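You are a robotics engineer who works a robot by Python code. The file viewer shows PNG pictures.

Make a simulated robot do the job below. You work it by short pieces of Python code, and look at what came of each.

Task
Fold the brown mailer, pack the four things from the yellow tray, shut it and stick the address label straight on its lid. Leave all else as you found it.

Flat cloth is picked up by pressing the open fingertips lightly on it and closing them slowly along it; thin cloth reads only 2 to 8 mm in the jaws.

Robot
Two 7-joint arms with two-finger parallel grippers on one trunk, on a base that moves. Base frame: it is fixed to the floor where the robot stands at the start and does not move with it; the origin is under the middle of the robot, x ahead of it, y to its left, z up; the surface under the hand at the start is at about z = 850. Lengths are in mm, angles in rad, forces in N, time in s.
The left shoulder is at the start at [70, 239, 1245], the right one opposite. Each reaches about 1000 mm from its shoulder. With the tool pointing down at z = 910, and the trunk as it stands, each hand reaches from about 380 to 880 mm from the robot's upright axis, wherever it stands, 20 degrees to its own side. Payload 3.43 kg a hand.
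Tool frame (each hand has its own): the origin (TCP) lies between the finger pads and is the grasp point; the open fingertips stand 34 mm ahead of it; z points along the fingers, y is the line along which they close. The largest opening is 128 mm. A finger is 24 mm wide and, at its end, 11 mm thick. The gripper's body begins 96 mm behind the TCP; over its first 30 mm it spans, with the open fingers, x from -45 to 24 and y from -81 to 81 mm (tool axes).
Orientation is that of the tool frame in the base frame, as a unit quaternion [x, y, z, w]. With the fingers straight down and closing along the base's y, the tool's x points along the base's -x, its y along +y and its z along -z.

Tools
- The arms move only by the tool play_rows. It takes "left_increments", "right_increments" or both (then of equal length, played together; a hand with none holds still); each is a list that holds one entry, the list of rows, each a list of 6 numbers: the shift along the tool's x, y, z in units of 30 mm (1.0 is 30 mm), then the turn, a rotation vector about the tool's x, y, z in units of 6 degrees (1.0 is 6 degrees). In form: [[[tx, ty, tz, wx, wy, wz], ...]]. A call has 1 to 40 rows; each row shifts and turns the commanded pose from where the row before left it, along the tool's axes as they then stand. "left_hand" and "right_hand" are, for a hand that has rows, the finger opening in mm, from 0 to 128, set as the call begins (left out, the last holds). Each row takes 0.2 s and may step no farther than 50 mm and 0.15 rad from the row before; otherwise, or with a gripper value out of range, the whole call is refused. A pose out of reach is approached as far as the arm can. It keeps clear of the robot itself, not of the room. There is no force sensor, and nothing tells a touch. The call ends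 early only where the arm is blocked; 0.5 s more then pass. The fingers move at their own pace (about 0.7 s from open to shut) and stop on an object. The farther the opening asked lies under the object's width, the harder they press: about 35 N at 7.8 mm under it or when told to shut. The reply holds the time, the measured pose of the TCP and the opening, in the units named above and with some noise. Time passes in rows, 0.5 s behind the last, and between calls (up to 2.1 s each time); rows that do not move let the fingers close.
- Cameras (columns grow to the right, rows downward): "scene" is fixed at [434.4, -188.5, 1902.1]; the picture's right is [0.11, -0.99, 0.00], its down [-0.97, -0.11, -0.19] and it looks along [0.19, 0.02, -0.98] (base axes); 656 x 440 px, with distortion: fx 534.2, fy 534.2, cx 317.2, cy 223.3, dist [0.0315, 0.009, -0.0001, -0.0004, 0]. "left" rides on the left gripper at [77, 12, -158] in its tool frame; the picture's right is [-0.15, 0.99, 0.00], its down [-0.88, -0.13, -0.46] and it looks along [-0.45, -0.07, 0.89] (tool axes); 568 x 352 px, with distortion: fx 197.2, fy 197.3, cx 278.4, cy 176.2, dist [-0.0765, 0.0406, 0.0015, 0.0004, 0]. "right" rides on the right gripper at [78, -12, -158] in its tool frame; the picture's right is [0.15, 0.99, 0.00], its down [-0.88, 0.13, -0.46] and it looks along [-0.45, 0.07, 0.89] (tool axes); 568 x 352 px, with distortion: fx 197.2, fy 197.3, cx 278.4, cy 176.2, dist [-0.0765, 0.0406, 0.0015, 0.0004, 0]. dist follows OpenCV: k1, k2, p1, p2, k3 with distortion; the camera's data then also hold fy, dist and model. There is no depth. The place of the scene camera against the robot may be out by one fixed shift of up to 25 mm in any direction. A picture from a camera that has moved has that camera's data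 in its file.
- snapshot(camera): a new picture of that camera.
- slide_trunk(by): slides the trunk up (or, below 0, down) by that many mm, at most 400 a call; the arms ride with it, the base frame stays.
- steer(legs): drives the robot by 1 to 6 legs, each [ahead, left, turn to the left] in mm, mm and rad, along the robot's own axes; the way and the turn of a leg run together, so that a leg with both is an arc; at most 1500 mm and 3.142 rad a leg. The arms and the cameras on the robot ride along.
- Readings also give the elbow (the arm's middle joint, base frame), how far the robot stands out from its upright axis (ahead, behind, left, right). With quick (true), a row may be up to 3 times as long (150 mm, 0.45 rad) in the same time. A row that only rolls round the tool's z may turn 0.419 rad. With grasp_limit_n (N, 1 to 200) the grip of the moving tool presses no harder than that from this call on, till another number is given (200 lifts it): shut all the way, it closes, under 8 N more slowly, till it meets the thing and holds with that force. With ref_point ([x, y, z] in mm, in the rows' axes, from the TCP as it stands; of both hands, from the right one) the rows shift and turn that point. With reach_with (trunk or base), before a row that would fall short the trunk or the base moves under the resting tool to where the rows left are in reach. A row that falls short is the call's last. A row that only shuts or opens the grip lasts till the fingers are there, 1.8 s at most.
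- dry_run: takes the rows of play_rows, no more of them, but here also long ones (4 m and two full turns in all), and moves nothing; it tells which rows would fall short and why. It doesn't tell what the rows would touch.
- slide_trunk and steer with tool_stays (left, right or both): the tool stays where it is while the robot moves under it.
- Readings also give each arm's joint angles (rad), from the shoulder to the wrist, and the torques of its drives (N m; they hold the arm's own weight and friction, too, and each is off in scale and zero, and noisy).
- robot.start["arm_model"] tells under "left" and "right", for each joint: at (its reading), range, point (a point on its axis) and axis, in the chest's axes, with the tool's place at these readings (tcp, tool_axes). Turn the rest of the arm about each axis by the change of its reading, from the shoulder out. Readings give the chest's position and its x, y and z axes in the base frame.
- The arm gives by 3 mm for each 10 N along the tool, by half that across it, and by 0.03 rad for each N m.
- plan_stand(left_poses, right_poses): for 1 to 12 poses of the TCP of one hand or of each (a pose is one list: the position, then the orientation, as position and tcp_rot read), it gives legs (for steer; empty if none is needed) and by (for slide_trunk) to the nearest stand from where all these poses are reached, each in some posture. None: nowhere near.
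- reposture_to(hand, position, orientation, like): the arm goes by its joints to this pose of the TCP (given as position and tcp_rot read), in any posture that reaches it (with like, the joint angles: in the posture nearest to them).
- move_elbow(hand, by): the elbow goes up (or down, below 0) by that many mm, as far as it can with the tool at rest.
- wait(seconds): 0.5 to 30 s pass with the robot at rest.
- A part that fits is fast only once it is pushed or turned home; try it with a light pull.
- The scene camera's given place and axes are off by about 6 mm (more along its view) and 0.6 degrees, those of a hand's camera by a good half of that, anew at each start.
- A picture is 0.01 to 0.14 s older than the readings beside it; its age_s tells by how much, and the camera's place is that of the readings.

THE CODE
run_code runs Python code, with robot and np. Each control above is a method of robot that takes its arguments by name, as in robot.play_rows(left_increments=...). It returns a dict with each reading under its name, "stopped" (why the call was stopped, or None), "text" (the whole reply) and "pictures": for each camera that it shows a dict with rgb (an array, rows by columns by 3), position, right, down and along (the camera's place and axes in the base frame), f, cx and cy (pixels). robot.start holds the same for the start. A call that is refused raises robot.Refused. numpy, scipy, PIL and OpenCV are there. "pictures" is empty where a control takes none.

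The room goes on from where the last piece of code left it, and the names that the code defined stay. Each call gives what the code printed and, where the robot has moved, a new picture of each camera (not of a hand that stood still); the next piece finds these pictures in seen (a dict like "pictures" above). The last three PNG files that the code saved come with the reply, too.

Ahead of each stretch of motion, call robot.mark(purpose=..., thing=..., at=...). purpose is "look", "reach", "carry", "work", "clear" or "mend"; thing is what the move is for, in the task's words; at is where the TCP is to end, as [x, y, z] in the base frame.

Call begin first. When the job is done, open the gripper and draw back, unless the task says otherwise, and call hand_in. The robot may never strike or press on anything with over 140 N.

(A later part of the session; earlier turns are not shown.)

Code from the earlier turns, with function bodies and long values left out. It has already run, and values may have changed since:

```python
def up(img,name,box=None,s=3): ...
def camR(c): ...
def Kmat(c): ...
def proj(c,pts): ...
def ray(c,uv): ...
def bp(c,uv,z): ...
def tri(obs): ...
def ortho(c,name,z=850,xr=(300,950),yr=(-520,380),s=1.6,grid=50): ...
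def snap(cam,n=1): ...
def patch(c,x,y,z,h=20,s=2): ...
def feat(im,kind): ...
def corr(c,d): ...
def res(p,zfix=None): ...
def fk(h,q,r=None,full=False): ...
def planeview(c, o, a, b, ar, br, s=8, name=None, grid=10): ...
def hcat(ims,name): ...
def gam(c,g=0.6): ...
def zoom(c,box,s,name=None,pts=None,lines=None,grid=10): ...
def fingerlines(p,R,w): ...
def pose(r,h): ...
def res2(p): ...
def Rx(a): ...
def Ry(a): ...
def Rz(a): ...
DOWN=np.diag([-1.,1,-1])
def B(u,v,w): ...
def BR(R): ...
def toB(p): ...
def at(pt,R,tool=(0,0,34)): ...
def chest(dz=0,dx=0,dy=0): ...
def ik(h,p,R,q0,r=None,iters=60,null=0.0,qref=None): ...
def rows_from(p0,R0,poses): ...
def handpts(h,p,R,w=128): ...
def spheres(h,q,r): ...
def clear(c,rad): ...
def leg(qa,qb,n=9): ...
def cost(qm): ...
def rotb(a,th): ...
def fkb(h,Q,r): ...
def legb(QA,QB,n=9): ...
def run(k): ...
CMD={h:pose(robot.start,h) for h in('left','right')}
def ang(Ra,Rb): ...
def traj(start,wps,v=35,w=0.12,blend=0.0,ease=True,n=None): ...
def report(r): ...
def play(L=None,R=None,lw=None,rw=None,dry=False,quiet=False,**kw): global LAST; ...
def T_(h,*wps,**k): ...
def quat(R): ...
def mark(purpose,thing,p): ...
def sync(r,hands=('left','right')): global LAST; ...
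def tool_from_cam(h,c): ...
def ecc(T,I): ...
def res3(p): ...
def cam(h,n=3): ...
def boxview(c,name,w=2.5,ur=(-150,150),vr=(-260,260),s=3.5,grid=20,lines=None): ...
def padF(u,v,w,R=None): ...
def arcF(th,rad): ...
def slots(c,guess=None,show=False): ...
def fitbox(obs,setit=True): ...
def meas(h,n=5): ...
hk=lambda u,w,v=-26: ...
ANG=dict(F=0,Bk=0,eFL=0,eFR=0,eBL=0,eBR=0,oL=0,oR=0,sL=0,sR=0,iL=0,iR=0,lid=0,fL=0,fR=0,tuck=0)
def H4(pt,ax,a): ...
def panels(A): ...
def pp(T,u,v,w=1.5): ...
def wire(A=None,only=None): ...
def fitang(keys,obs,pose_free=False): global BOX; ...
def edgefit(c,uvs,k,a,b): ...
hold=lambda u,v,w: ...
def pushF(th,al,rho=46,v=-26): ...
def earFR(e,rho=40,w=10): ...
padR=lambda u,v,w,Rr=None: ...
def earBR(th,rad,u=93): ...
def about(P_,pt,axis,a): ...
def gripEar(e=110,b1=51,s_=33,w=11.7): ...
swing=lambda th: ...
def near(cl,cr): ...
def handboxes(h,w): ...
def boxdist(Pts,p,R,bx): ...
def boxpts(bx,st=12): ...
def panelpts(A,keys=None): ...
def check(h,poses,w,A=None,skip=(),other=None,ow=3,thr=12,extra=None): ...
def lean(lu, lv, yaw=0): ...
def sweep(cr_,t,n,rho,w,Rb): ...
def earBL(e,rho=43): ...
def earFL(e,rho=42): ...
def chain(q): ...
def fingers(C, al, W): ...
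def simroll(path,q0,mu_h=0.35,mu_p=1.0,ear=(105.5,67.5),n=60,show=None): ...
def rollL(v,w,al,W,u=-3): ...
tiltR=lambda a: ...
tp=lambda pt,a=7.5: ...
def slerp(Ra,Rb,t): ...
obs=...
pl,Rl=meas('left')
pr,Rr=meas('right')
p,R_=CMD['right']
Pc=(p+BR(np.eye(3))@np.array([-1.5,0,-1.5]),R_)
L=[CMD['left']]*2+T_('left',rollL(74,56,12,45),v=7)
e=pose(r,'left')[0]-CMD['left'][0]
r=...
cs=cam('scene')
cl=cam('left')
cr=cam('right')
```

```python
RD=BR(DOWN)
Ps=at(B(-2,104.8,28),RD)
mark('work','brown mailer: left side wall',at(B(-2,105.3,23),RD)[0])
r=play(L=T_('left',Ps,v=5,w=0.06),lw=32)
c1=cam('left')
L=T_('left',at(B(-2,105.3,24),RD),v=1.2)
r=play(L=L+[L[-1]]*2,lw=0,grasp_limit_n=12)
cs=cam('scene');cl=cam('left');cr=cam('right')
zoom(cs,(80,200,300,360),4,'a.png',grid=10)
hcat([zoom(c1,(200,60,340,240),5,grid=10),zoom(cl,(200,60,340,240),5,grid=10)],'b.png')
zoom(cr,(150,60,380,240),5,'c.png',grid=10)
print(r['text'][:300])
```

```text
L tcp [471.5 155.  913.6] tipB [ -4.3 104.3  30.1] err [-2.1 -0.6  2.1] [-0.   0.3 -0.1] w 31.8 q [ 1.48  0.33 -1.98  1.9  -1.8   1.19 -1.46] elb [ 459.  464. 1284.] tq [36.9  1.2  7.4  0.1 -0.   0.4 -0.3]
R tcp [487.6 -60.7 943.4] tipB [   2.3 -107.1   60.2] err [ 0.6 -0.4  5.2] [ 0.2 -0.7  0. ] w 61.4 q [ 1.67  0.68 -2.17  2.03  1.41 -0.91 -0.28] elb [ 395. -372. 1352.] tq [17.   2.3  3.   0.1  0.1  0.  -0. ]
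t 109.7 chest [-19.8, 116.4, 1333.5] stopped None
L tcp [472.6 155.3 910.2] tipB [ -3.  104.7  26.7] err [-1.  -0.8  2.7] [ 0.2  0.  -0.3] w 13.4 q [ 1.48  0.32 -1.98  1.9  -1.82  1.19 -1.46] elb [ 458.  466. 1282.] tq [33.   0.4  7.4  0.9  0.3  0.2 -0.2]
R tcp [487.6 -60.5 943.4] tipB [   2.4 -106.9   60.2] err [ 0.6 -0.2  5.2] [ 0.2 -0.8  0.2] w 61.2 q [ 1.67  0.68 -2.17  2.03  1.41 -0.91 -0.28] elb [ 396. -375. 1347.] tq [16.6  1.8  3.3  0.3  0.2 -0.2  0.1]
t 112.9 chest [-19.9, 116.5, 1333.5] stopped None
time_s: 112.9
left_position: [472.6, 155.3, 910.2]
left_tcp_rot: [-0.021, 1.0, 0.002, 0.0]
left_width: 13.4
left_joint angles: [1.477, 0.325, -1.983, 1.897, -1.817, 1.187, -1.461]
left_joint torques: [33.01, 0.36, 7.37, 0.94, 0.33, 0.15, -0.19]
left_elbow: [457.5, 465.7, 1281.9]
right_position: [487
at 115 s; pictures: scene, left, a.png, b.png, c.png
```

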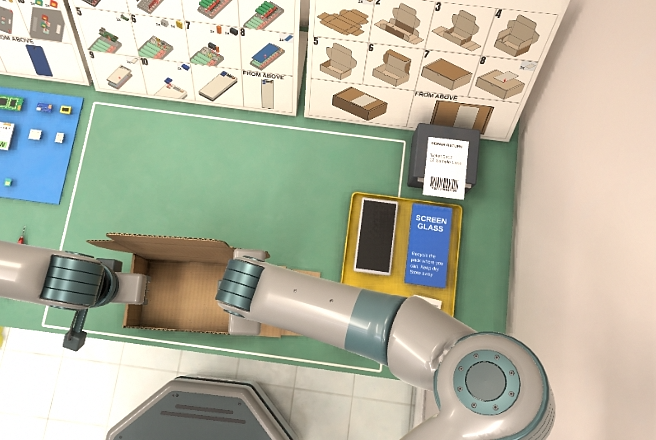

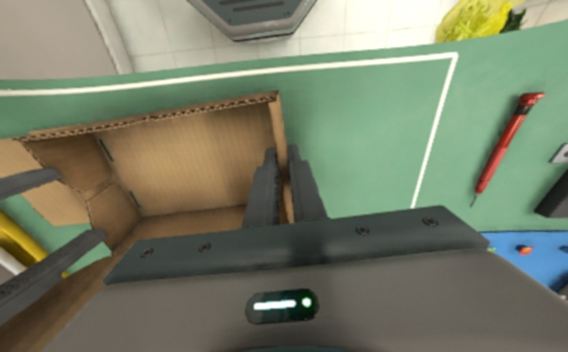

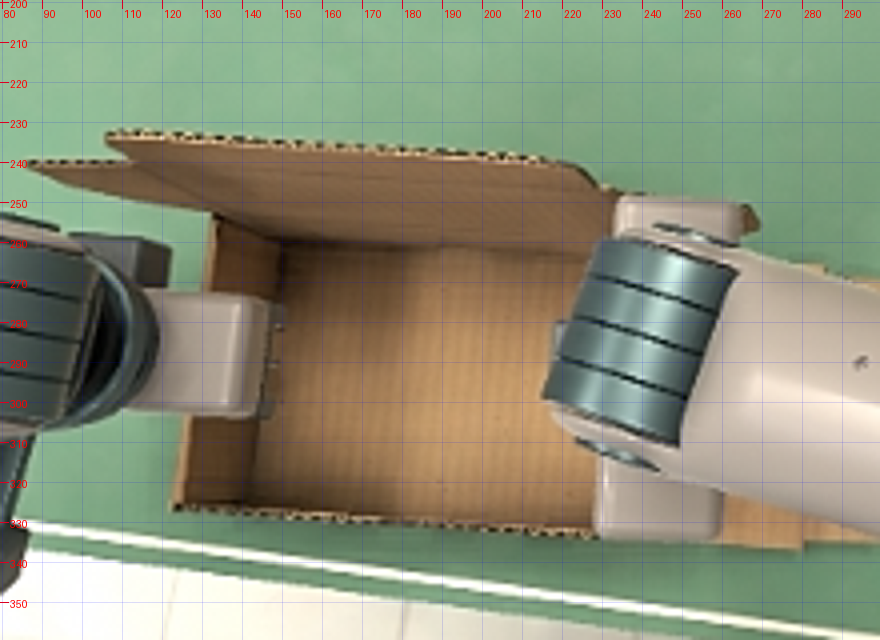

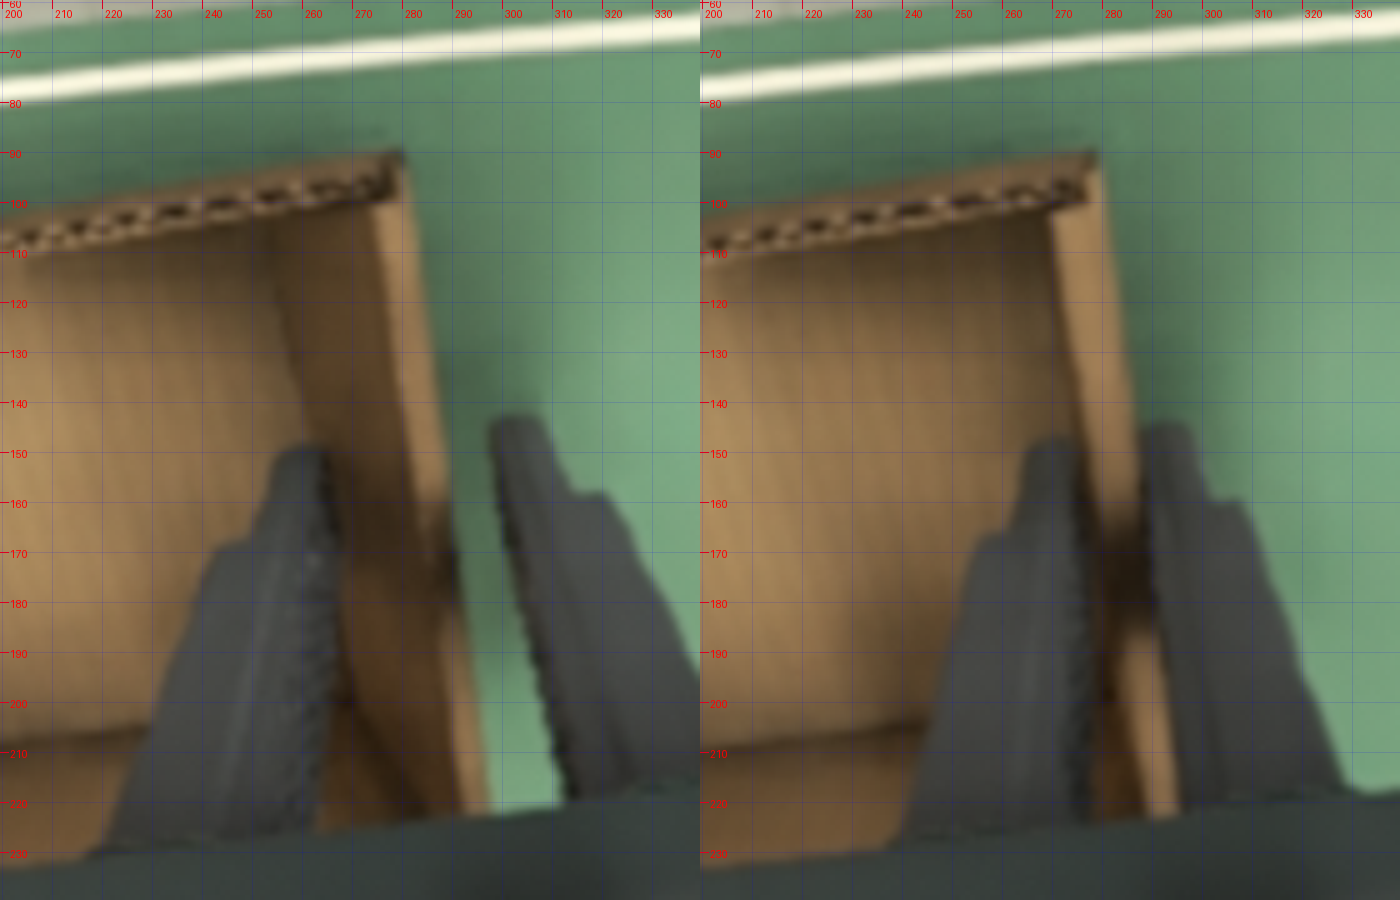

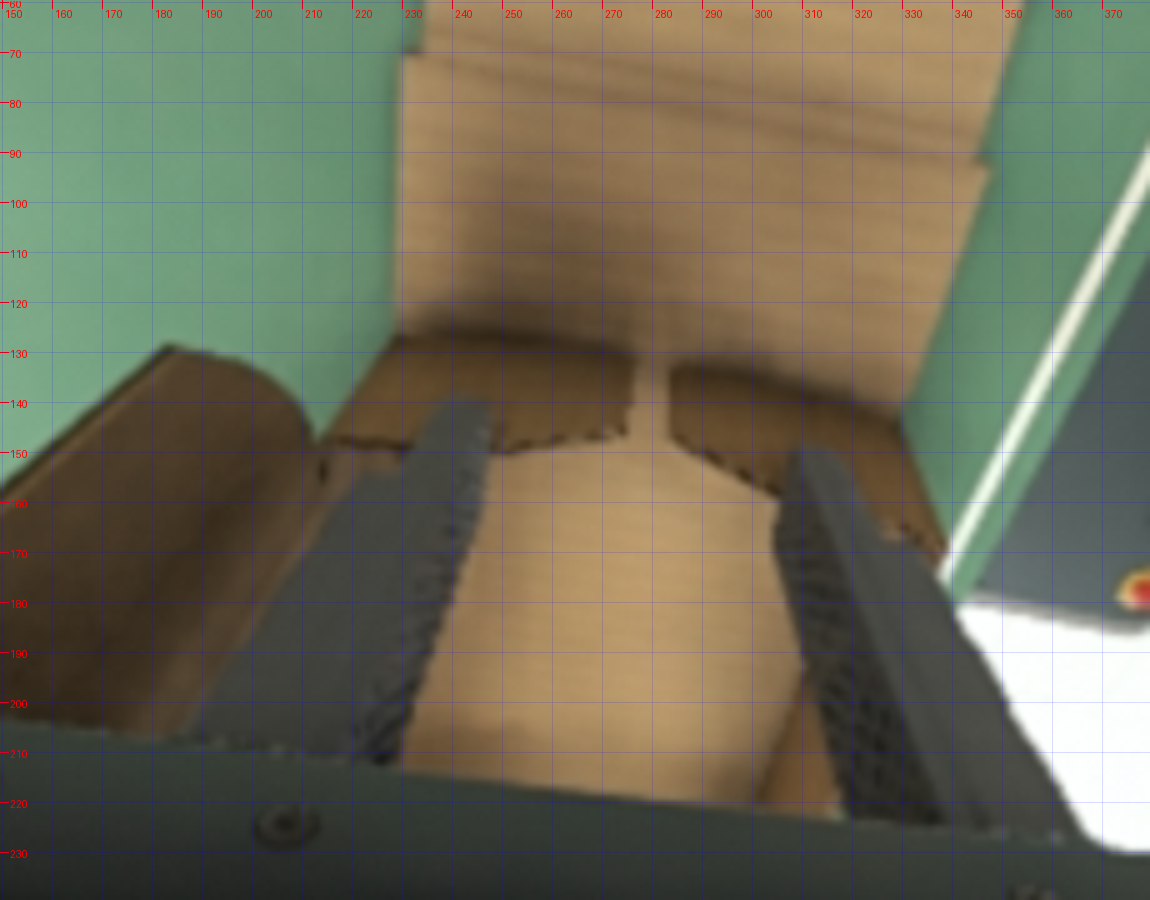

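```python
print(r['text'])
print(list(r.keys()))
s=robot.snapshot(camera='left'); print(s['text'])
cs=cam('scene',8)
A2=dict(ANG); A2.update(F=90,Bk=89,oL=90,sL=90,iL=90)
hcat([zoom(cs,(110,240,170,340),9,grid=10),zoom(cs,(110,240,170,340),9,grid=0,lines=wire(A2,only=('oL','sL','iL')))],'a.png')
```

```text
time_s: 112.9
left_position: [472.6, 155.3, 910.2]
left_tcp_rot: [-0.021, 1.0, 0.002, 0.0]
left_width: 13.4
left_joint angles: [1.477, 0.325, -1.983, 1.897, -1.817, 1.187, -1.461]
left_joint torques: [33.01, 0.36, 7.37, 0.94, 0.33, 0.15, -0.19]
left_elbow: [457.5, 465.7, 1281.9]
right_position: [487.6, -60.5, 943.4]
right_tcp_rot: [0.729, -0.68, -0.047, -0.054]
right_width: 61.2
right_joint angles: [1.67, 0.682, -2.173, 2.033, 1.412, -0.913, -0.279]
right_joint torques: [16.63, 1.85, 3.31, 0.29, 0.21, -0.22, 0.1]
right_elbow: [396.2, -374.6, 1347.1]
left joints allow a turn about the tool's z of: [1.571, -4.887]
trunk travel left (down, up): [-814.0, 126.0]
robot x, y, heading: [-22.7, 116.5, 0.002]
stands out: [578.0, 299.0, 421.0, 573.0]
chest position: [-19.9, 116.5, 1333.5]
chest axes: [[1.0, 0.0001, -0.0026], [-0.0001, 1.0, 0.0004], [0.0026, -0.0004, 1.0]]
['stopped', 'text', 'time_s', 'left_position', 'left_tcp_rot', 'left_width', 'left_joint angles', 'left_joint torques', 'left_elbow', 'right_position', 'right_tcp_rot', 'right_width', 'right_joint angles', 'right_joint torques', 'right_elbow', "left joints allow a turn about the tool's z of", 'trunk travel left (down, up)', 'robot x, y, heading', 'stands out', 'chest position', 'chest axes', 'pictures']
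taken
at 115 s; pictures: a.png
```

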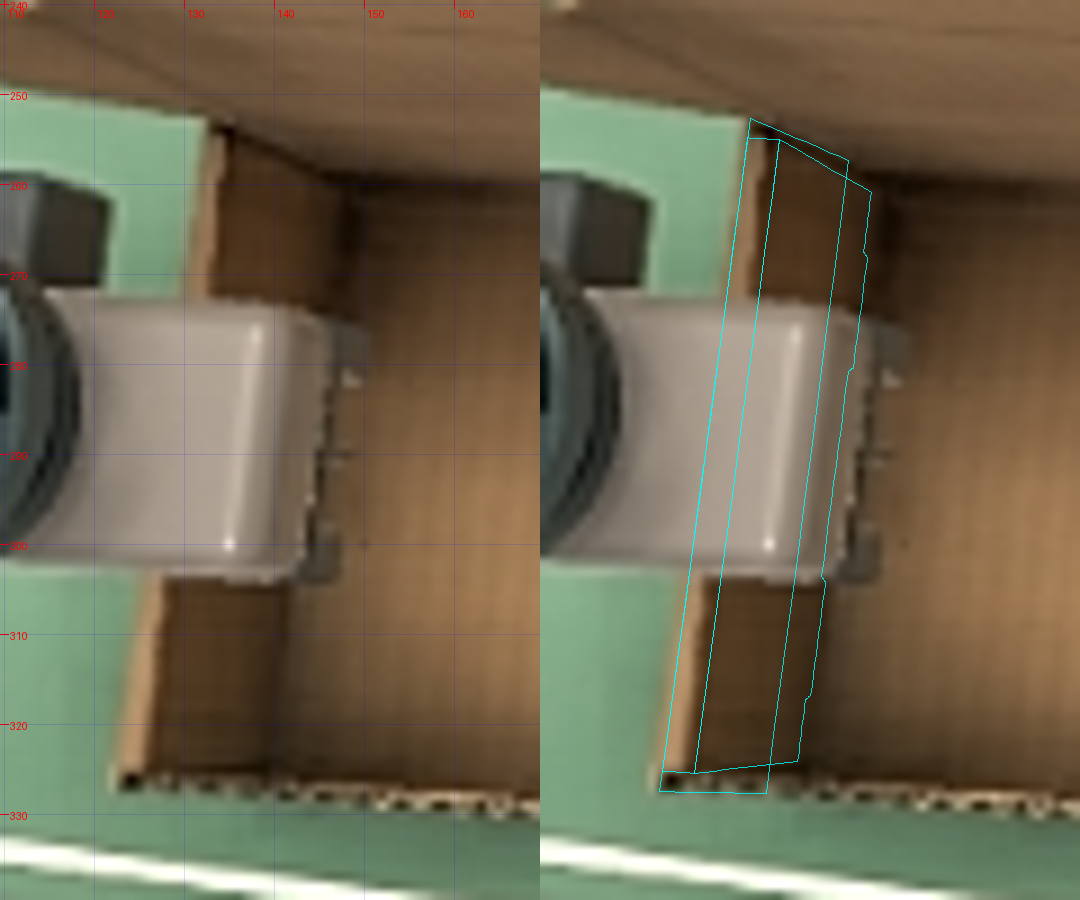

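```python
L=T_('left',at(B(-2,105.5,26),RD),v=1.5)
r=play(L=L+[L[-1]]*2,lw=0,grasp_limit_n=28)
print([l for l in r['text'].split('\n') if not l.startswith(('left','right','chest','robot','stands','trunk'))])
cs=cam('scene',8);cl=cam('left')
hcat([zoom(cs,(110,240,170,340),9,grid=10),zoom(cs,(110,240,170,340),9,grid=0,lines=wire(A2,only=('oL','sL','iL')))],'a.png')
hcat([zoom(cl,(230,60,330,240),5,grid=10),zoom(cl,(230,60,330,240),5,grid=0,lines=wire(A2,only=('oL','sL','iL')))],'b.png')
```

```text
L tcp [472.8 155.4 909.5] tipB [ -2.7 104.9  26. ] err [-0.8 -0.9  0. ] [ 0.5 -0.1 -0.3] w 8.0 q [ 1.48  0.33 -1.99  1.9  -1.82  1.19 -1.46] elb [ 458.  466. 1282.] tq [37.5 -0.8  9.6  0.5  0.4 -0.4 -0.3]
R tcp [487.7 -60.5 943.3] tipB [   2.4 -106.9   60.1] err [ 0.7 -0.2  5.1] [ 0.1 -0.8  0.1] w 61.4 q [ 1.67  0.68 -2.17  2.04  1.41 -0.92 -0.28] elb [ 395. -374. 1349.] tq [17.1  1.8  4.   1.1  0.   0.1  0.1]
t 116.0 chest [-20.5, 116.8, 1333.6] stopped None
['time_s: 116.0']
at 116 s; pictures: scene, a.png, b.png
```

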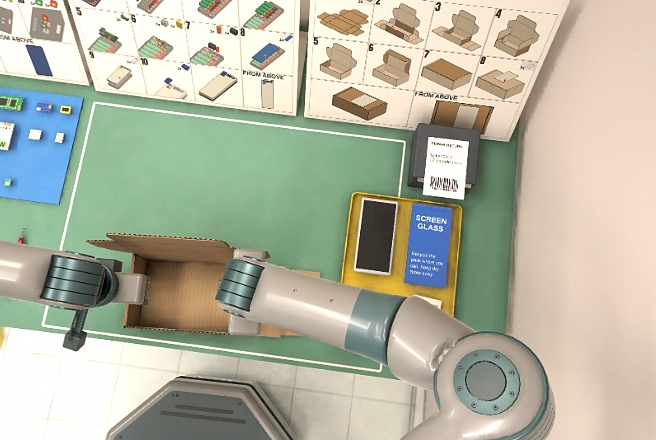

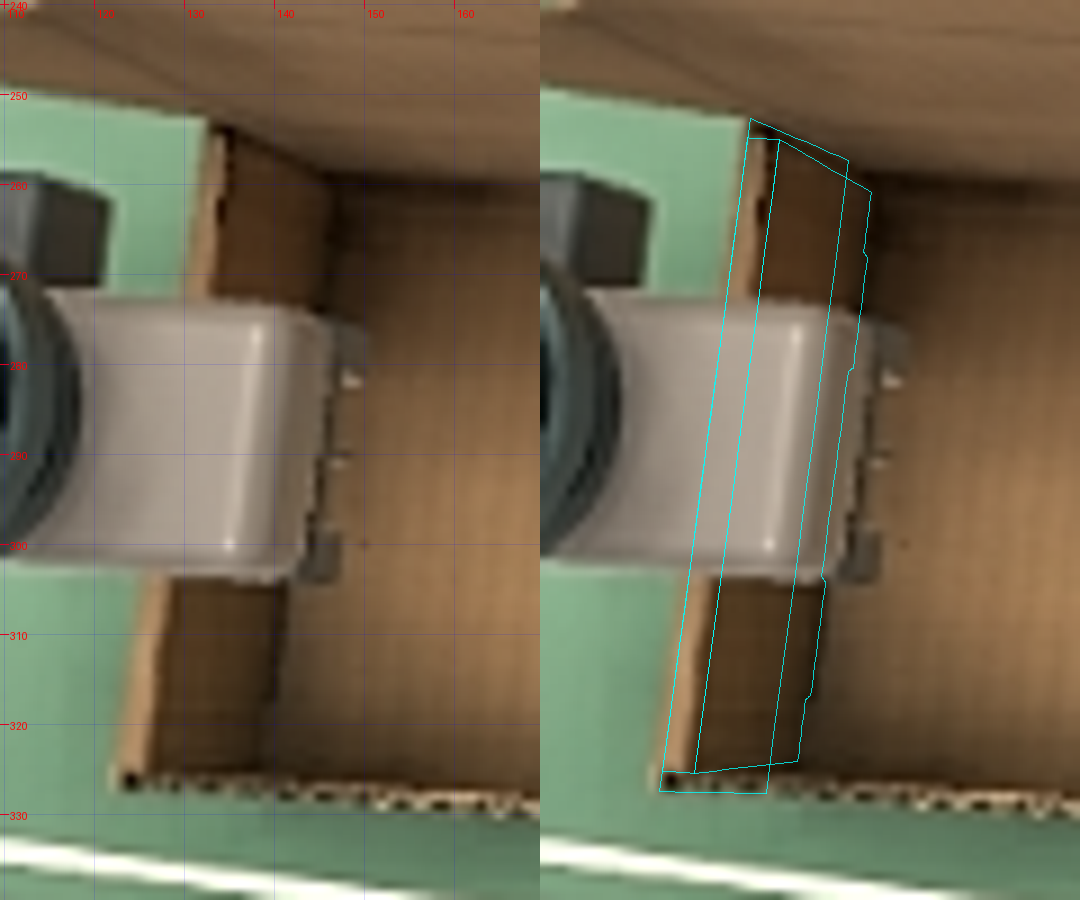

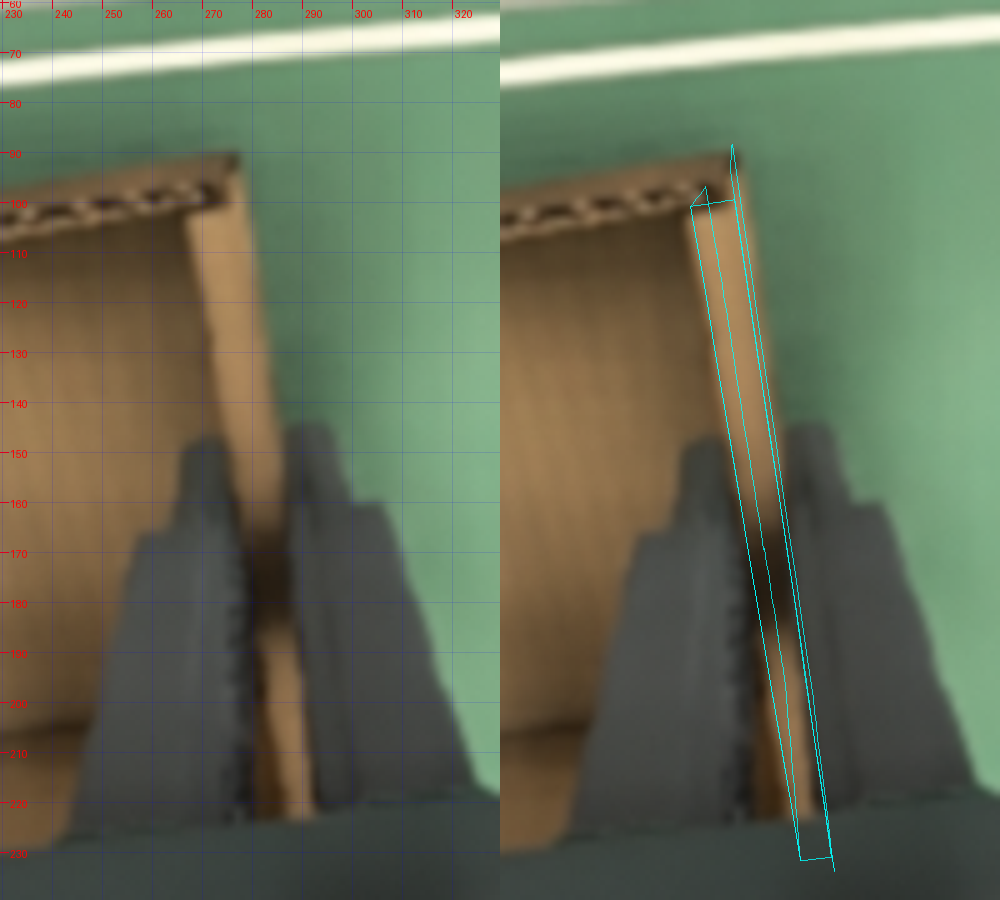

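```python
def extra(r): print([l for l in r['text'].split('\n') if not l.startswith(('left','right','chest','robot','stands','trunk','time_s'))])
L=T_('left',at(B(-2,105.5,16),RD),v=4)
r=play(L=L,lw=0,grasp_limit_n=14); extra(r)
c1=cam('left')
r=play(L=T_('left',at(B(-2,105.5,23),RD),v=5),lw=24); extra(r)
cs=cam('scene',8);cl=cam('left')
hcat([zoom(cs,(110,240,170,340),9,grid=10),zoom(cs,(110,240,170,340),9,grid=0,lines=wire(A2,only=('oL','sL','iL')))],'a.png')
hcat([zoom(c1,(230,60,330,240),5,grid=10),zoom(cl,(230,60,330,240),5,grid=10)],'b.png')
```

```text
L tcp [472.8 155.5 909.2] tipB [ -2.7 105.   25.7] err [-0.8 -0.8  9.7] [ 0.5 -0.1 -0.3] w 8.0 q [ 1.47  0.32 -1.98  1.89 -1.82  1.19 -1.46] elb [ 458.  466. 1278.] tq [25.8 -0.4  5.5 -1.2 -1.2 -1.2 -0.3]
R tcp [487.6 -60.5 943.3] tipB [   2.4 -106.9   60.1] err [ 0.6 -0.2  5.1] [ 0.1 -0.9  0.1] w 61.4 q [ 1.67  0.68 -2.17  2.03  1.41 -0.91 -0.28] elb [ 394. -374. 1351.] tq [15.8  0.7  4.   1.4  0.8  0.1  0. ]
t 117.1 chest [-21.3, 116.6, 1334.7] stopped None
[]
L tcp [472.  153.4 907.1] tipB [ -3.7 102.7  23.6] err [-1.6 -2.9  0.6] [ 0.   0.  -0.3] w 24.2 q [ 1.47  0.33 -1.98  1.89 -1.82  1.18 -1.46] elb [ 458.  466. 1281.] tq [37.8  2.3  9.   1.6  0.2  0.3 -0.3]
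R tcp [487.7 -61.  943.3] tipB [   2.5 -107.4   60.1] err [ 0.7 -0.7  5.1] [ 0.2 -0.8  0.1] w 61.3 q [ 1.67  0.68 -2.17  2.04  1.41 -0.91 -0.28] elb [ 396. -372. 1352.] tq [15.5  2.1  3.7  1.   0.2 -0.2  0.1]
t 118.1 chest [-19.9, 114.9, 1334.6] stopped None
[]
at 118 s; pictures: scene, left, a.png, b.png
```

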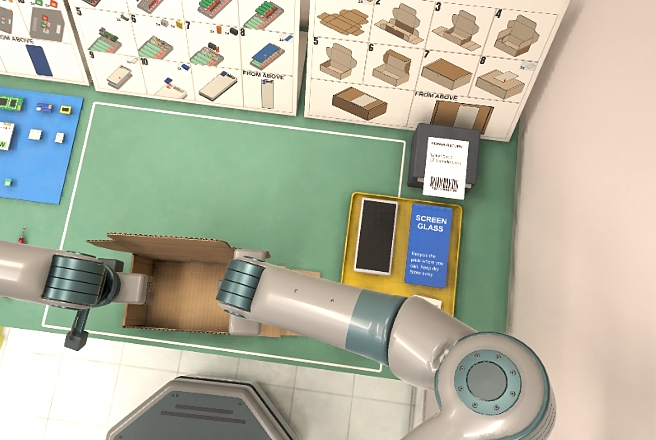

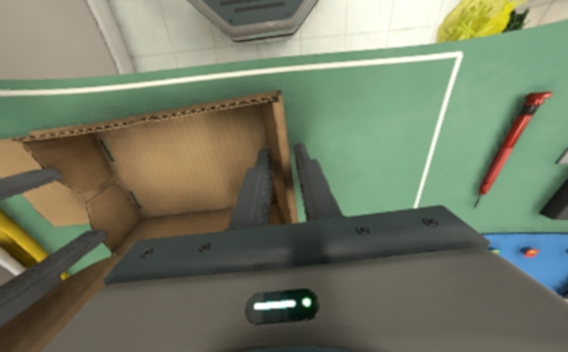

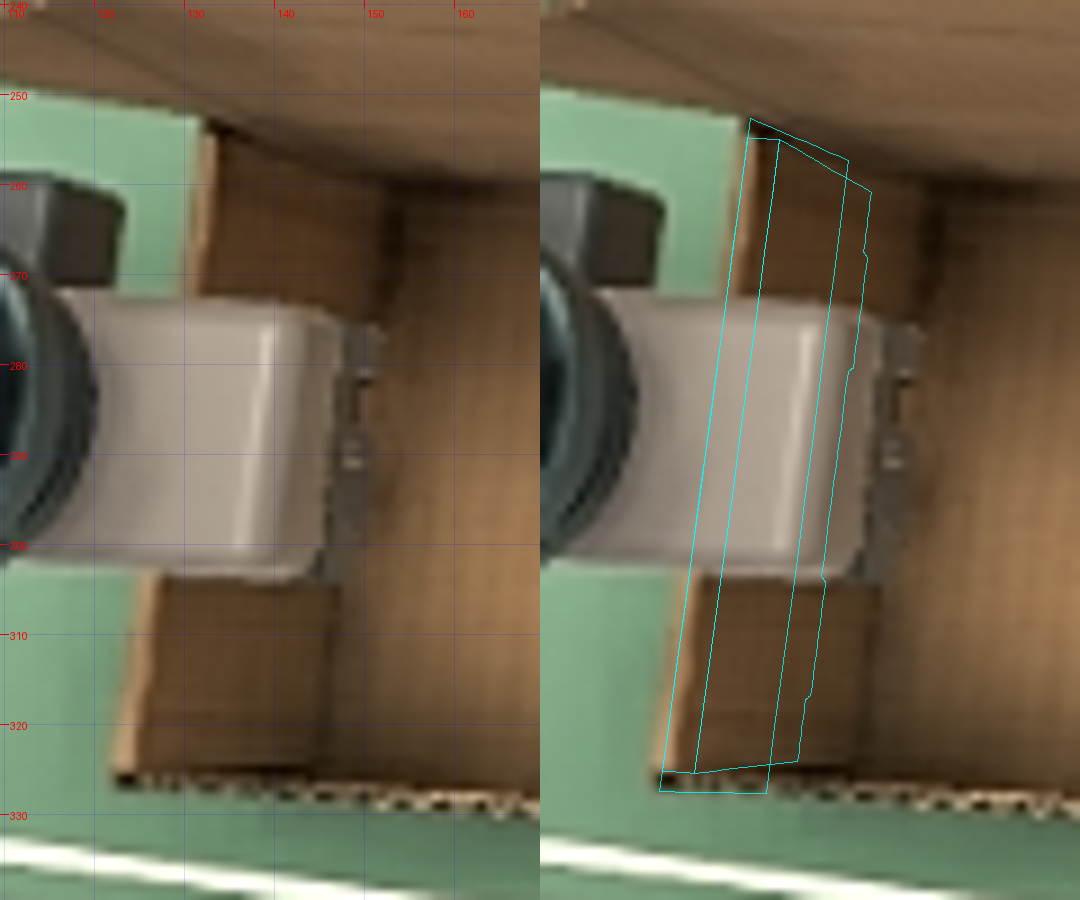

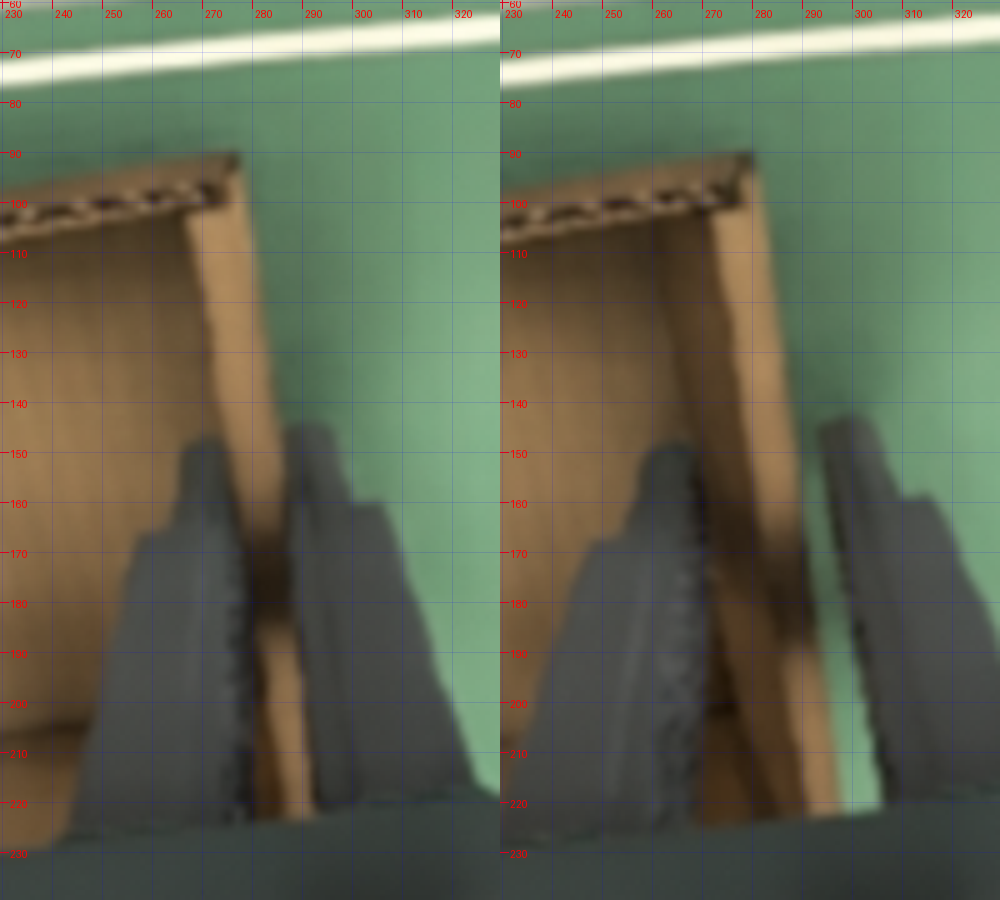

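```python
def foot(v,w,be,Wg,s=1,u=-2): return at(B(u,s*v,w),BR(lean(0,-s*be)),(0,-s*Wg/2,34))
L=T_('left',foot(97,22.5,2,15.5),foot(100.8,19,8,15.7),foot(101,14,15,20.8),v=4,w=0.045,blend=0.5)
check('left',L,16,A=A2,skip=('oL','sL','iL','eFL','eBL'),ow=62)
play(L=L,dry=True)
mark('work','brown mailer: left inner wall tabs',L[-1][0])
r=play(L=L,lw=15.5,grasp_limit_n=200); extra(r)
cs=cam('scene',8);cl=cam('left');cr=cam('right')
zoom(cs,(110,230,260,340),6,'a.png',grid=10)
zoom(cl,(200,60,340,240),5,'b.png',grid=10)
pl,Rl=meas('left'); print('inner corner',toB(pl+Rl@np.array([0,-r['left_width']/2,34])))
```

```text
clear<12: {'tip-/base': (9.1, 7), 'tip-/table': (11.8, 7)}
8 rows: every row is in reach
L tcp [472.6 154.3 904.3] tipB [ -3.  112.   21.9] err [-1.1  1.3  5.3] [-0.6 -0.  -0.1] w 19.1 q [ 1.49  0.16 -2.03  1.77 -1.72  1.37 -1.44] elb [ 469.  395. 1286.] tq [31.7 -1.3  7.7 -0.8 -1.2 -1.1 -0.1]
R tcp [487.6 -60.6 943.3] tipB [   2.5 -107.1   60.1] err [ 0.6 -0.3  5.1] [ 0.1 -1.   0.1] w 61.4 q [ 1.67  0.68 -2.17  2.03  1.41 -0.91 -0.28] elb [ 396. -373. 1348.] tq [15.4  0.9  3.5  1.6  1.  -0.1  0. ]
t 120.1 chest [-21.2, 115.9, 1333.6] stopped None
[]
inner corner [ -2.453 101.256  20.104]
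at 120 s; pictures: scene, left, a.png, b.png
```

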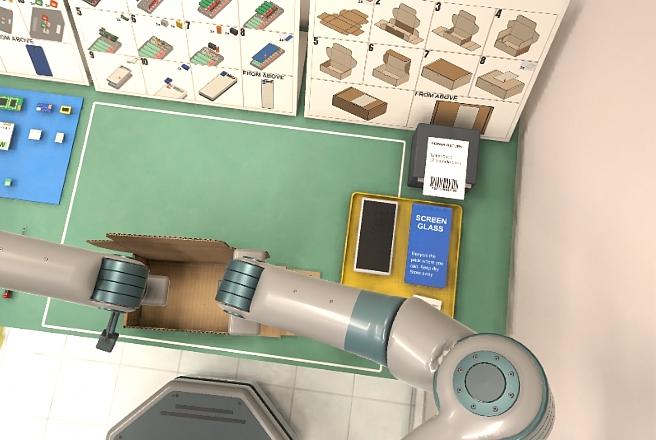

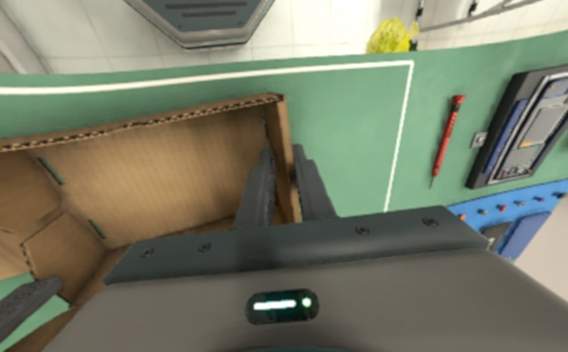

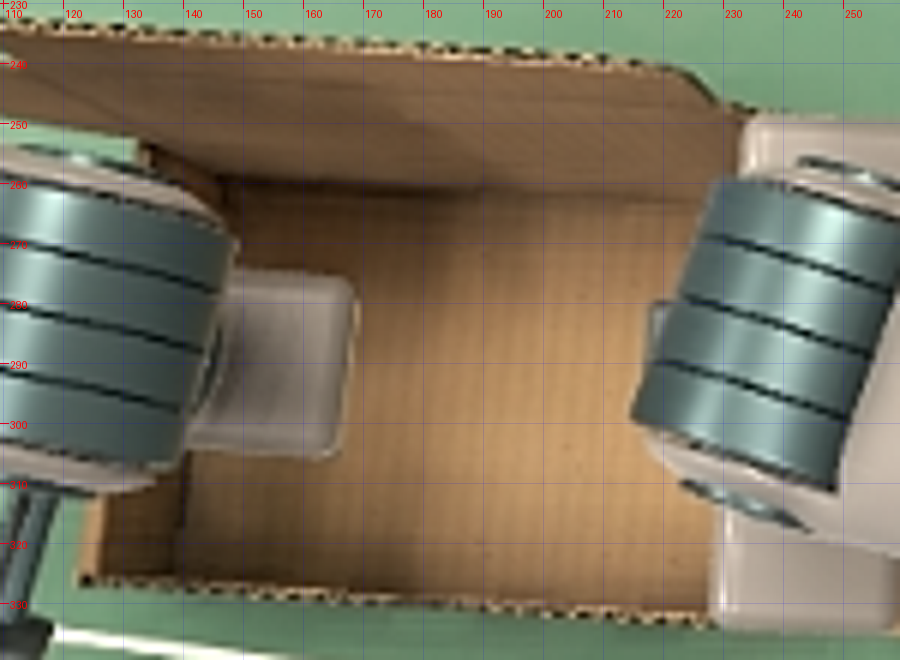

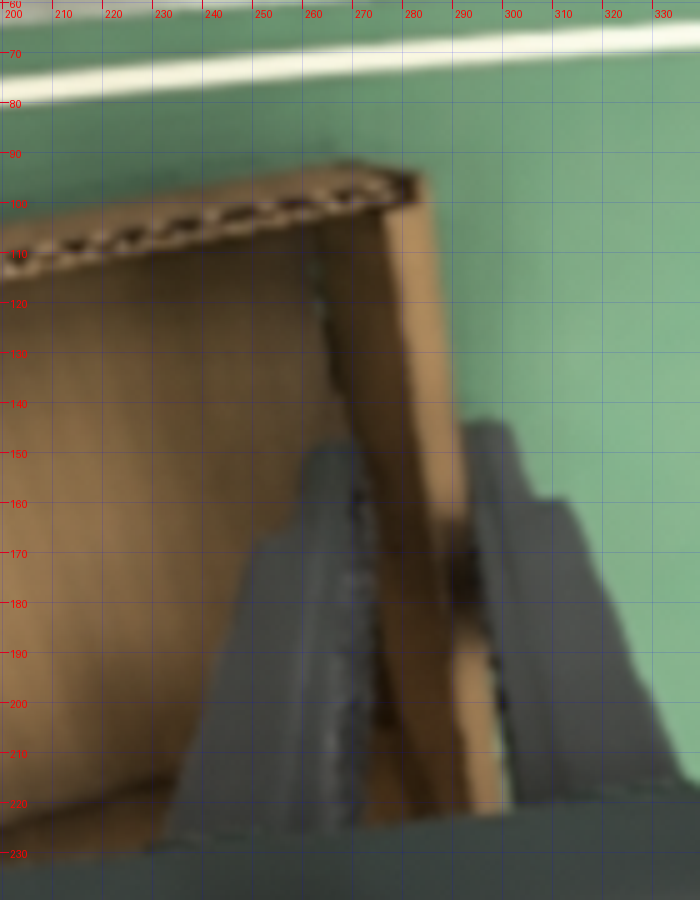

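```python
cl=cam('left',16); cs=cam('scene',16)
g=gam(cl,0.55)
hcat([zoom(g,(245,85,305,165),11,grid=10),zoom(g,(245,85,305,165),11,grid=0,lines=wire(A2,only=('oL','sL','iL'))+[[B(-47,101.5,3),B(-23,101.5,3)]])],'b.png')
g=gam(cs,0.6)
hcat([zoom(g,(115,295,155,335),16,grid=10),zoom(g,(115,295,155,335),16,grid=0,lines=wire(A2,only=('oL','sL','iL')))],'a.png')
```

```text
at 120 s; pictures: b.png, a.png
```

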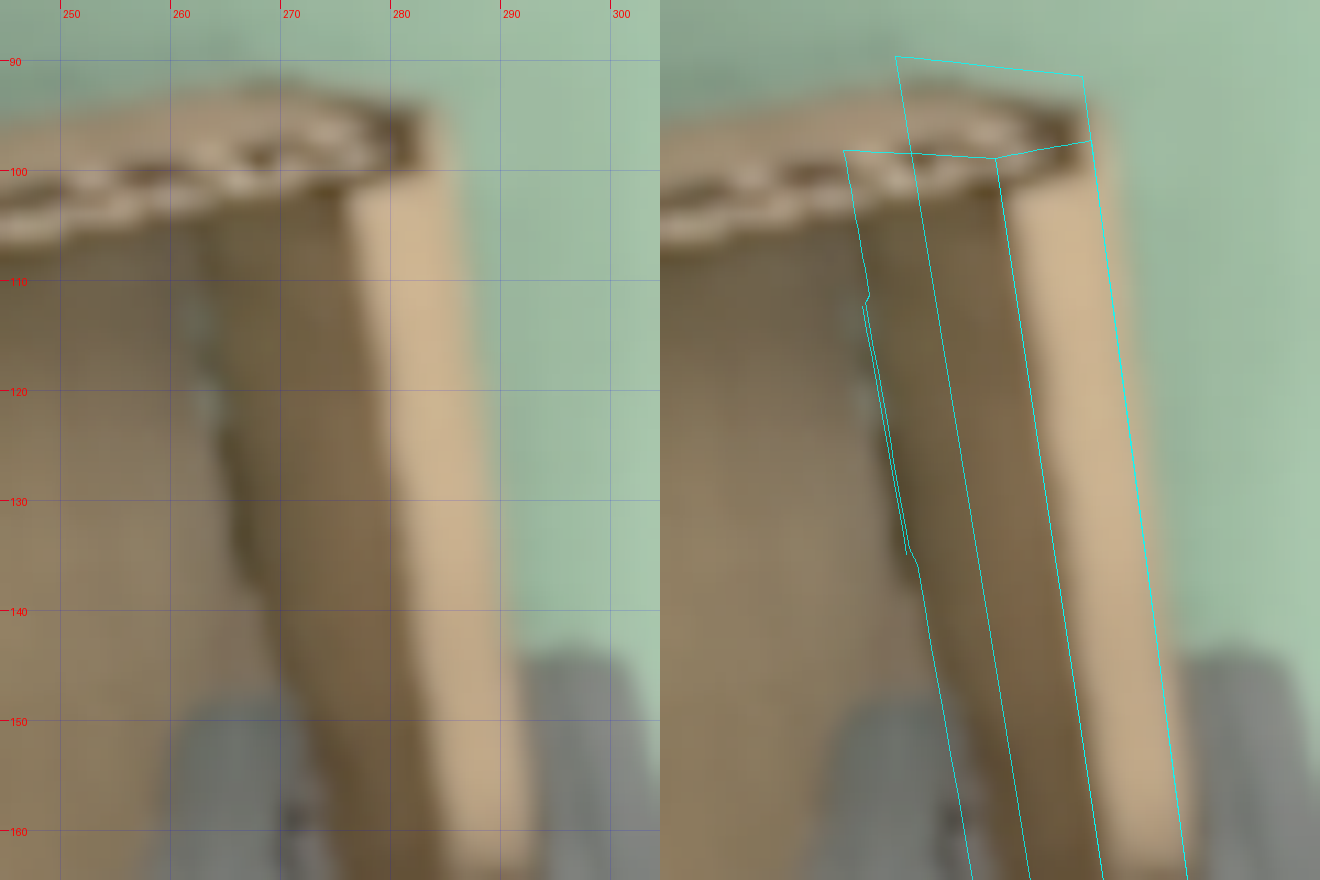

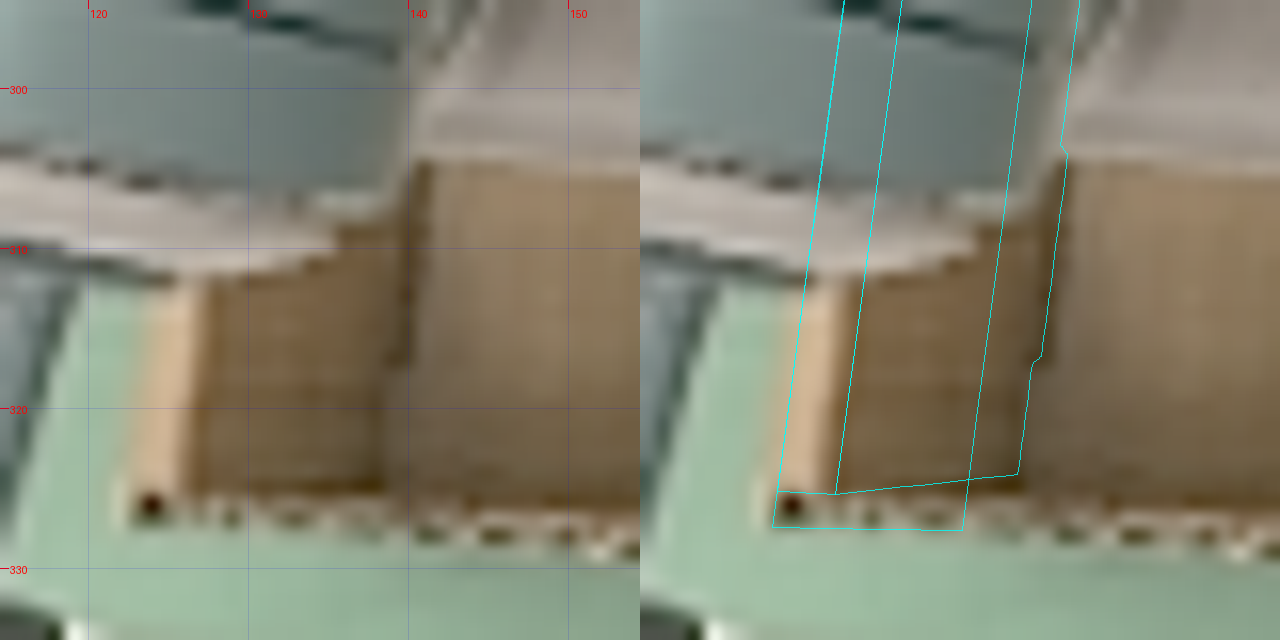

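```python
L=T_('left',foot(101,6.5,17,21.5),v=3,w=0.03)
r=play(L=L+[L[-1]],lw=15.5); extra(r)
pl,Rl=meas('left'); print('inner corner',toB(pl+Rl@np.array([0,-r['left_width']/2,34])))
c1=cam('left',10); s1=cam('scene',10)
hcat([zoom(gam(cl,.55),(245,85,305,165),11,grid=10),zoom(gam(c1,.55),(245,85,305,165),11,grid=10)],'b.png')
hcat([zoom(gam(cs,.6),(115,295,155,335),16,grid=10),zoom(gam(s1,.6),(115,295,155,335),16,grid=10)],'a.png')
```

```text
L tcp [472.6 154.  903.9] tipB [ -3.1 112.6  21.7] err [-1.1  1.9 12.2] [-1.   0.1 -0.1] w 19.9 q [ 1.49  0.14 -2.04  1.75 -1.71  1.4  -1.44] elb [ 471.  389. 1284.] tq [22.6 -2.2  5.3 -1.9 -2.2 -2.7 -0.3]
R tcp [487.5 -60.5 943.3] tipB [   2.3 -106.9   60.1] err [ 0.5 -0.2  5.1] [ 0.1 -0.9  0.2] w 61.3 q [ 1.67  0.68 -2.17  2.03  1.41 -0.91 -0.28] elb [ 395. -372. 1351.] tq [15.2  0.1  3.7  2.2  1.2  0.1 -0.1]
t 121.4 chest [-22.7, 117.0, 1334.2] stopped None
[]
inner corner [ -2.945 100.381  18.926]
at 121 s; pictures: scene, b.png, a.png
```

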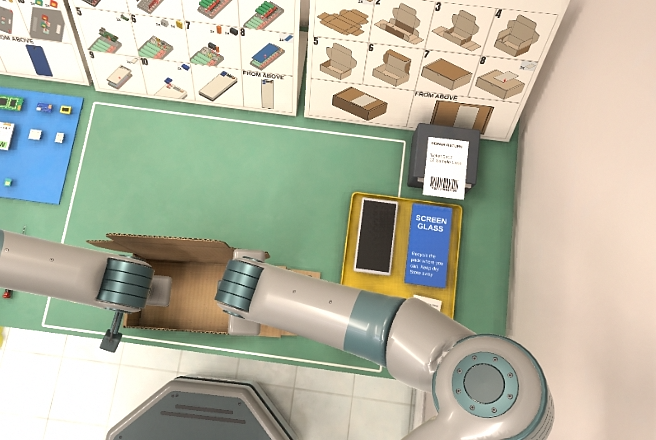

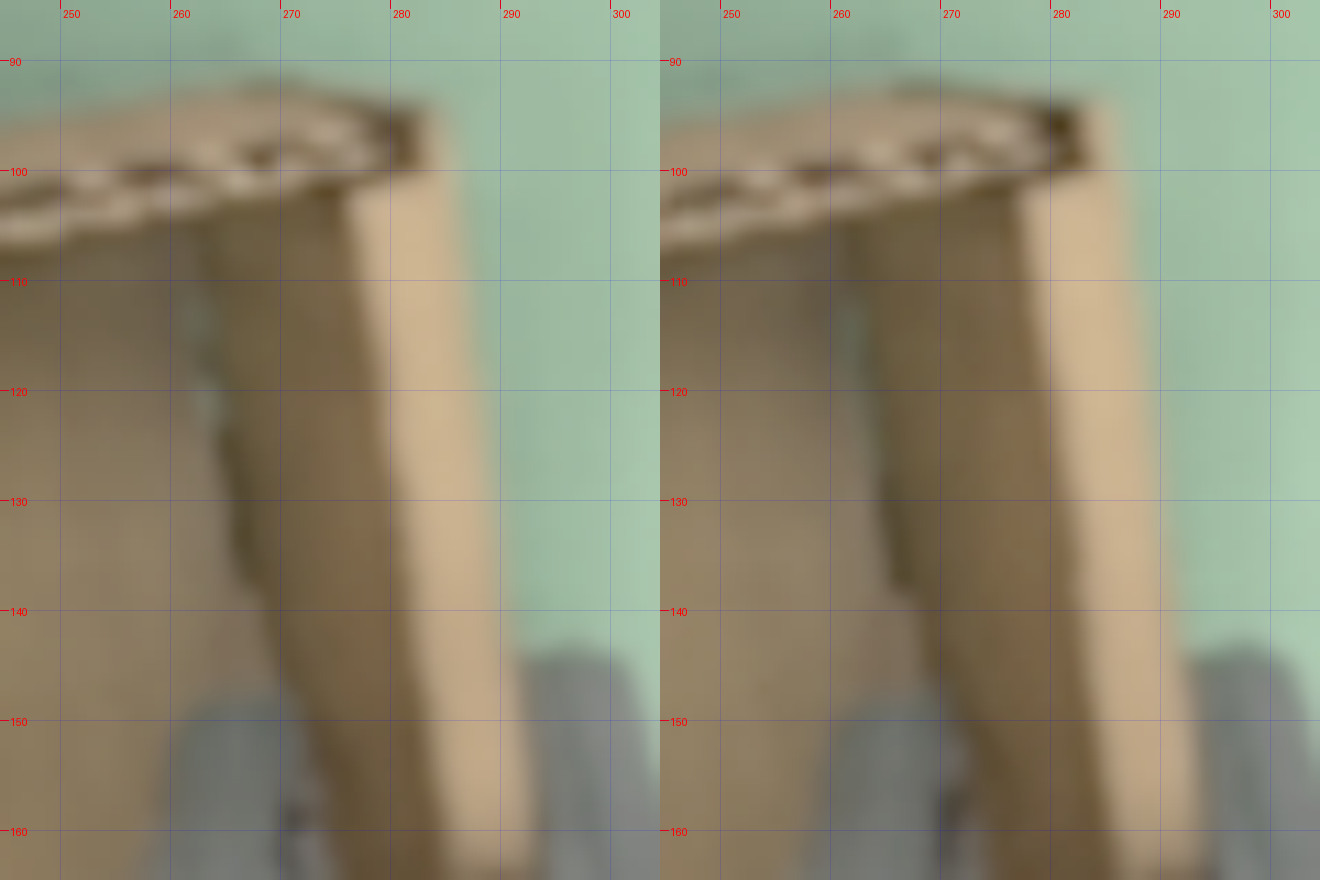

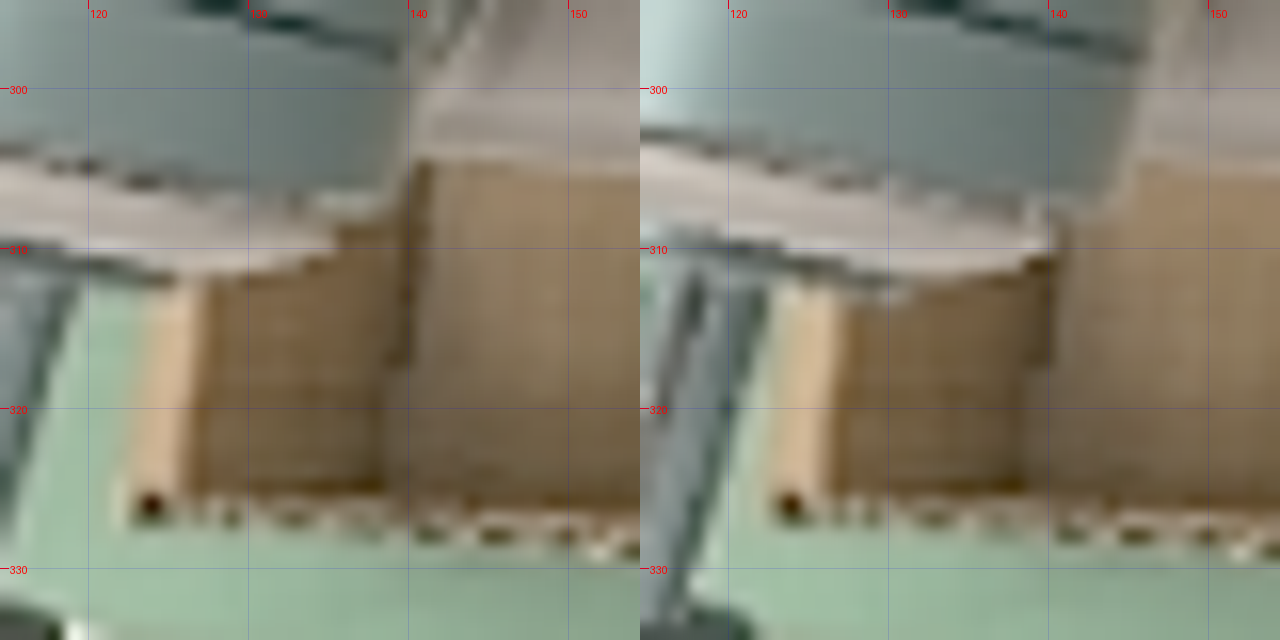

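```python
Ph=at(B(-2,105.6,27),RD)
L=[foot(101,15,16,21.3)]; L+=traj(L[0],[Ph],v=6,w=0.07)
mark('work','brown mailer: left inner wall tabs',Ph[0])
r=play(L=L,lw=27); extra(r)
c1=cam('left',8); s1=cam('scene',8)
zoom(gam(c1,.7),(220,70,330,240),5.5,'b.png',grid=10)
hcat([zoom(s1,(110,240,170,340),9,grid=10),zoom(s1,(110,240,170,340),9,grid=0,lines=wire(A2,only=('oL','sL','iL')))],'a.png')
```

```text
L tcp [473.5 155.1 912.2] tipB [ -2.1 104.4  28.7] err [-0.  -1.3  1.7] [ 0.1  0.  -0.3] w 27.3 q [ 1.47  0.33 -1.97  1.9  -1.82  1.2  -1.46] elb [ 458.  466. 1281.] tq [36.9  1.7  9.4  1.   0.2  0.4 -0.4]
R tcp [487.6 -60.8 943.3] tipB [   2.4 -107.2   60.1] err [ 0.6 -0.5  5.1] [ 0.2 -0.8  0.1] w 61.3 q [ 1.67  0.68 -2.17  2.04  1.41 -0.92 -0.28] elb [ 395. -371. 1352.] tq [15.3  1.4  3.6  1.   0.4 -0.2 -0.1]
t 123.2 chest [-19.5, 116.6, 1334.0] stopped None
[]
at 123 s; pictures: scene, left, b.png, a.png
```

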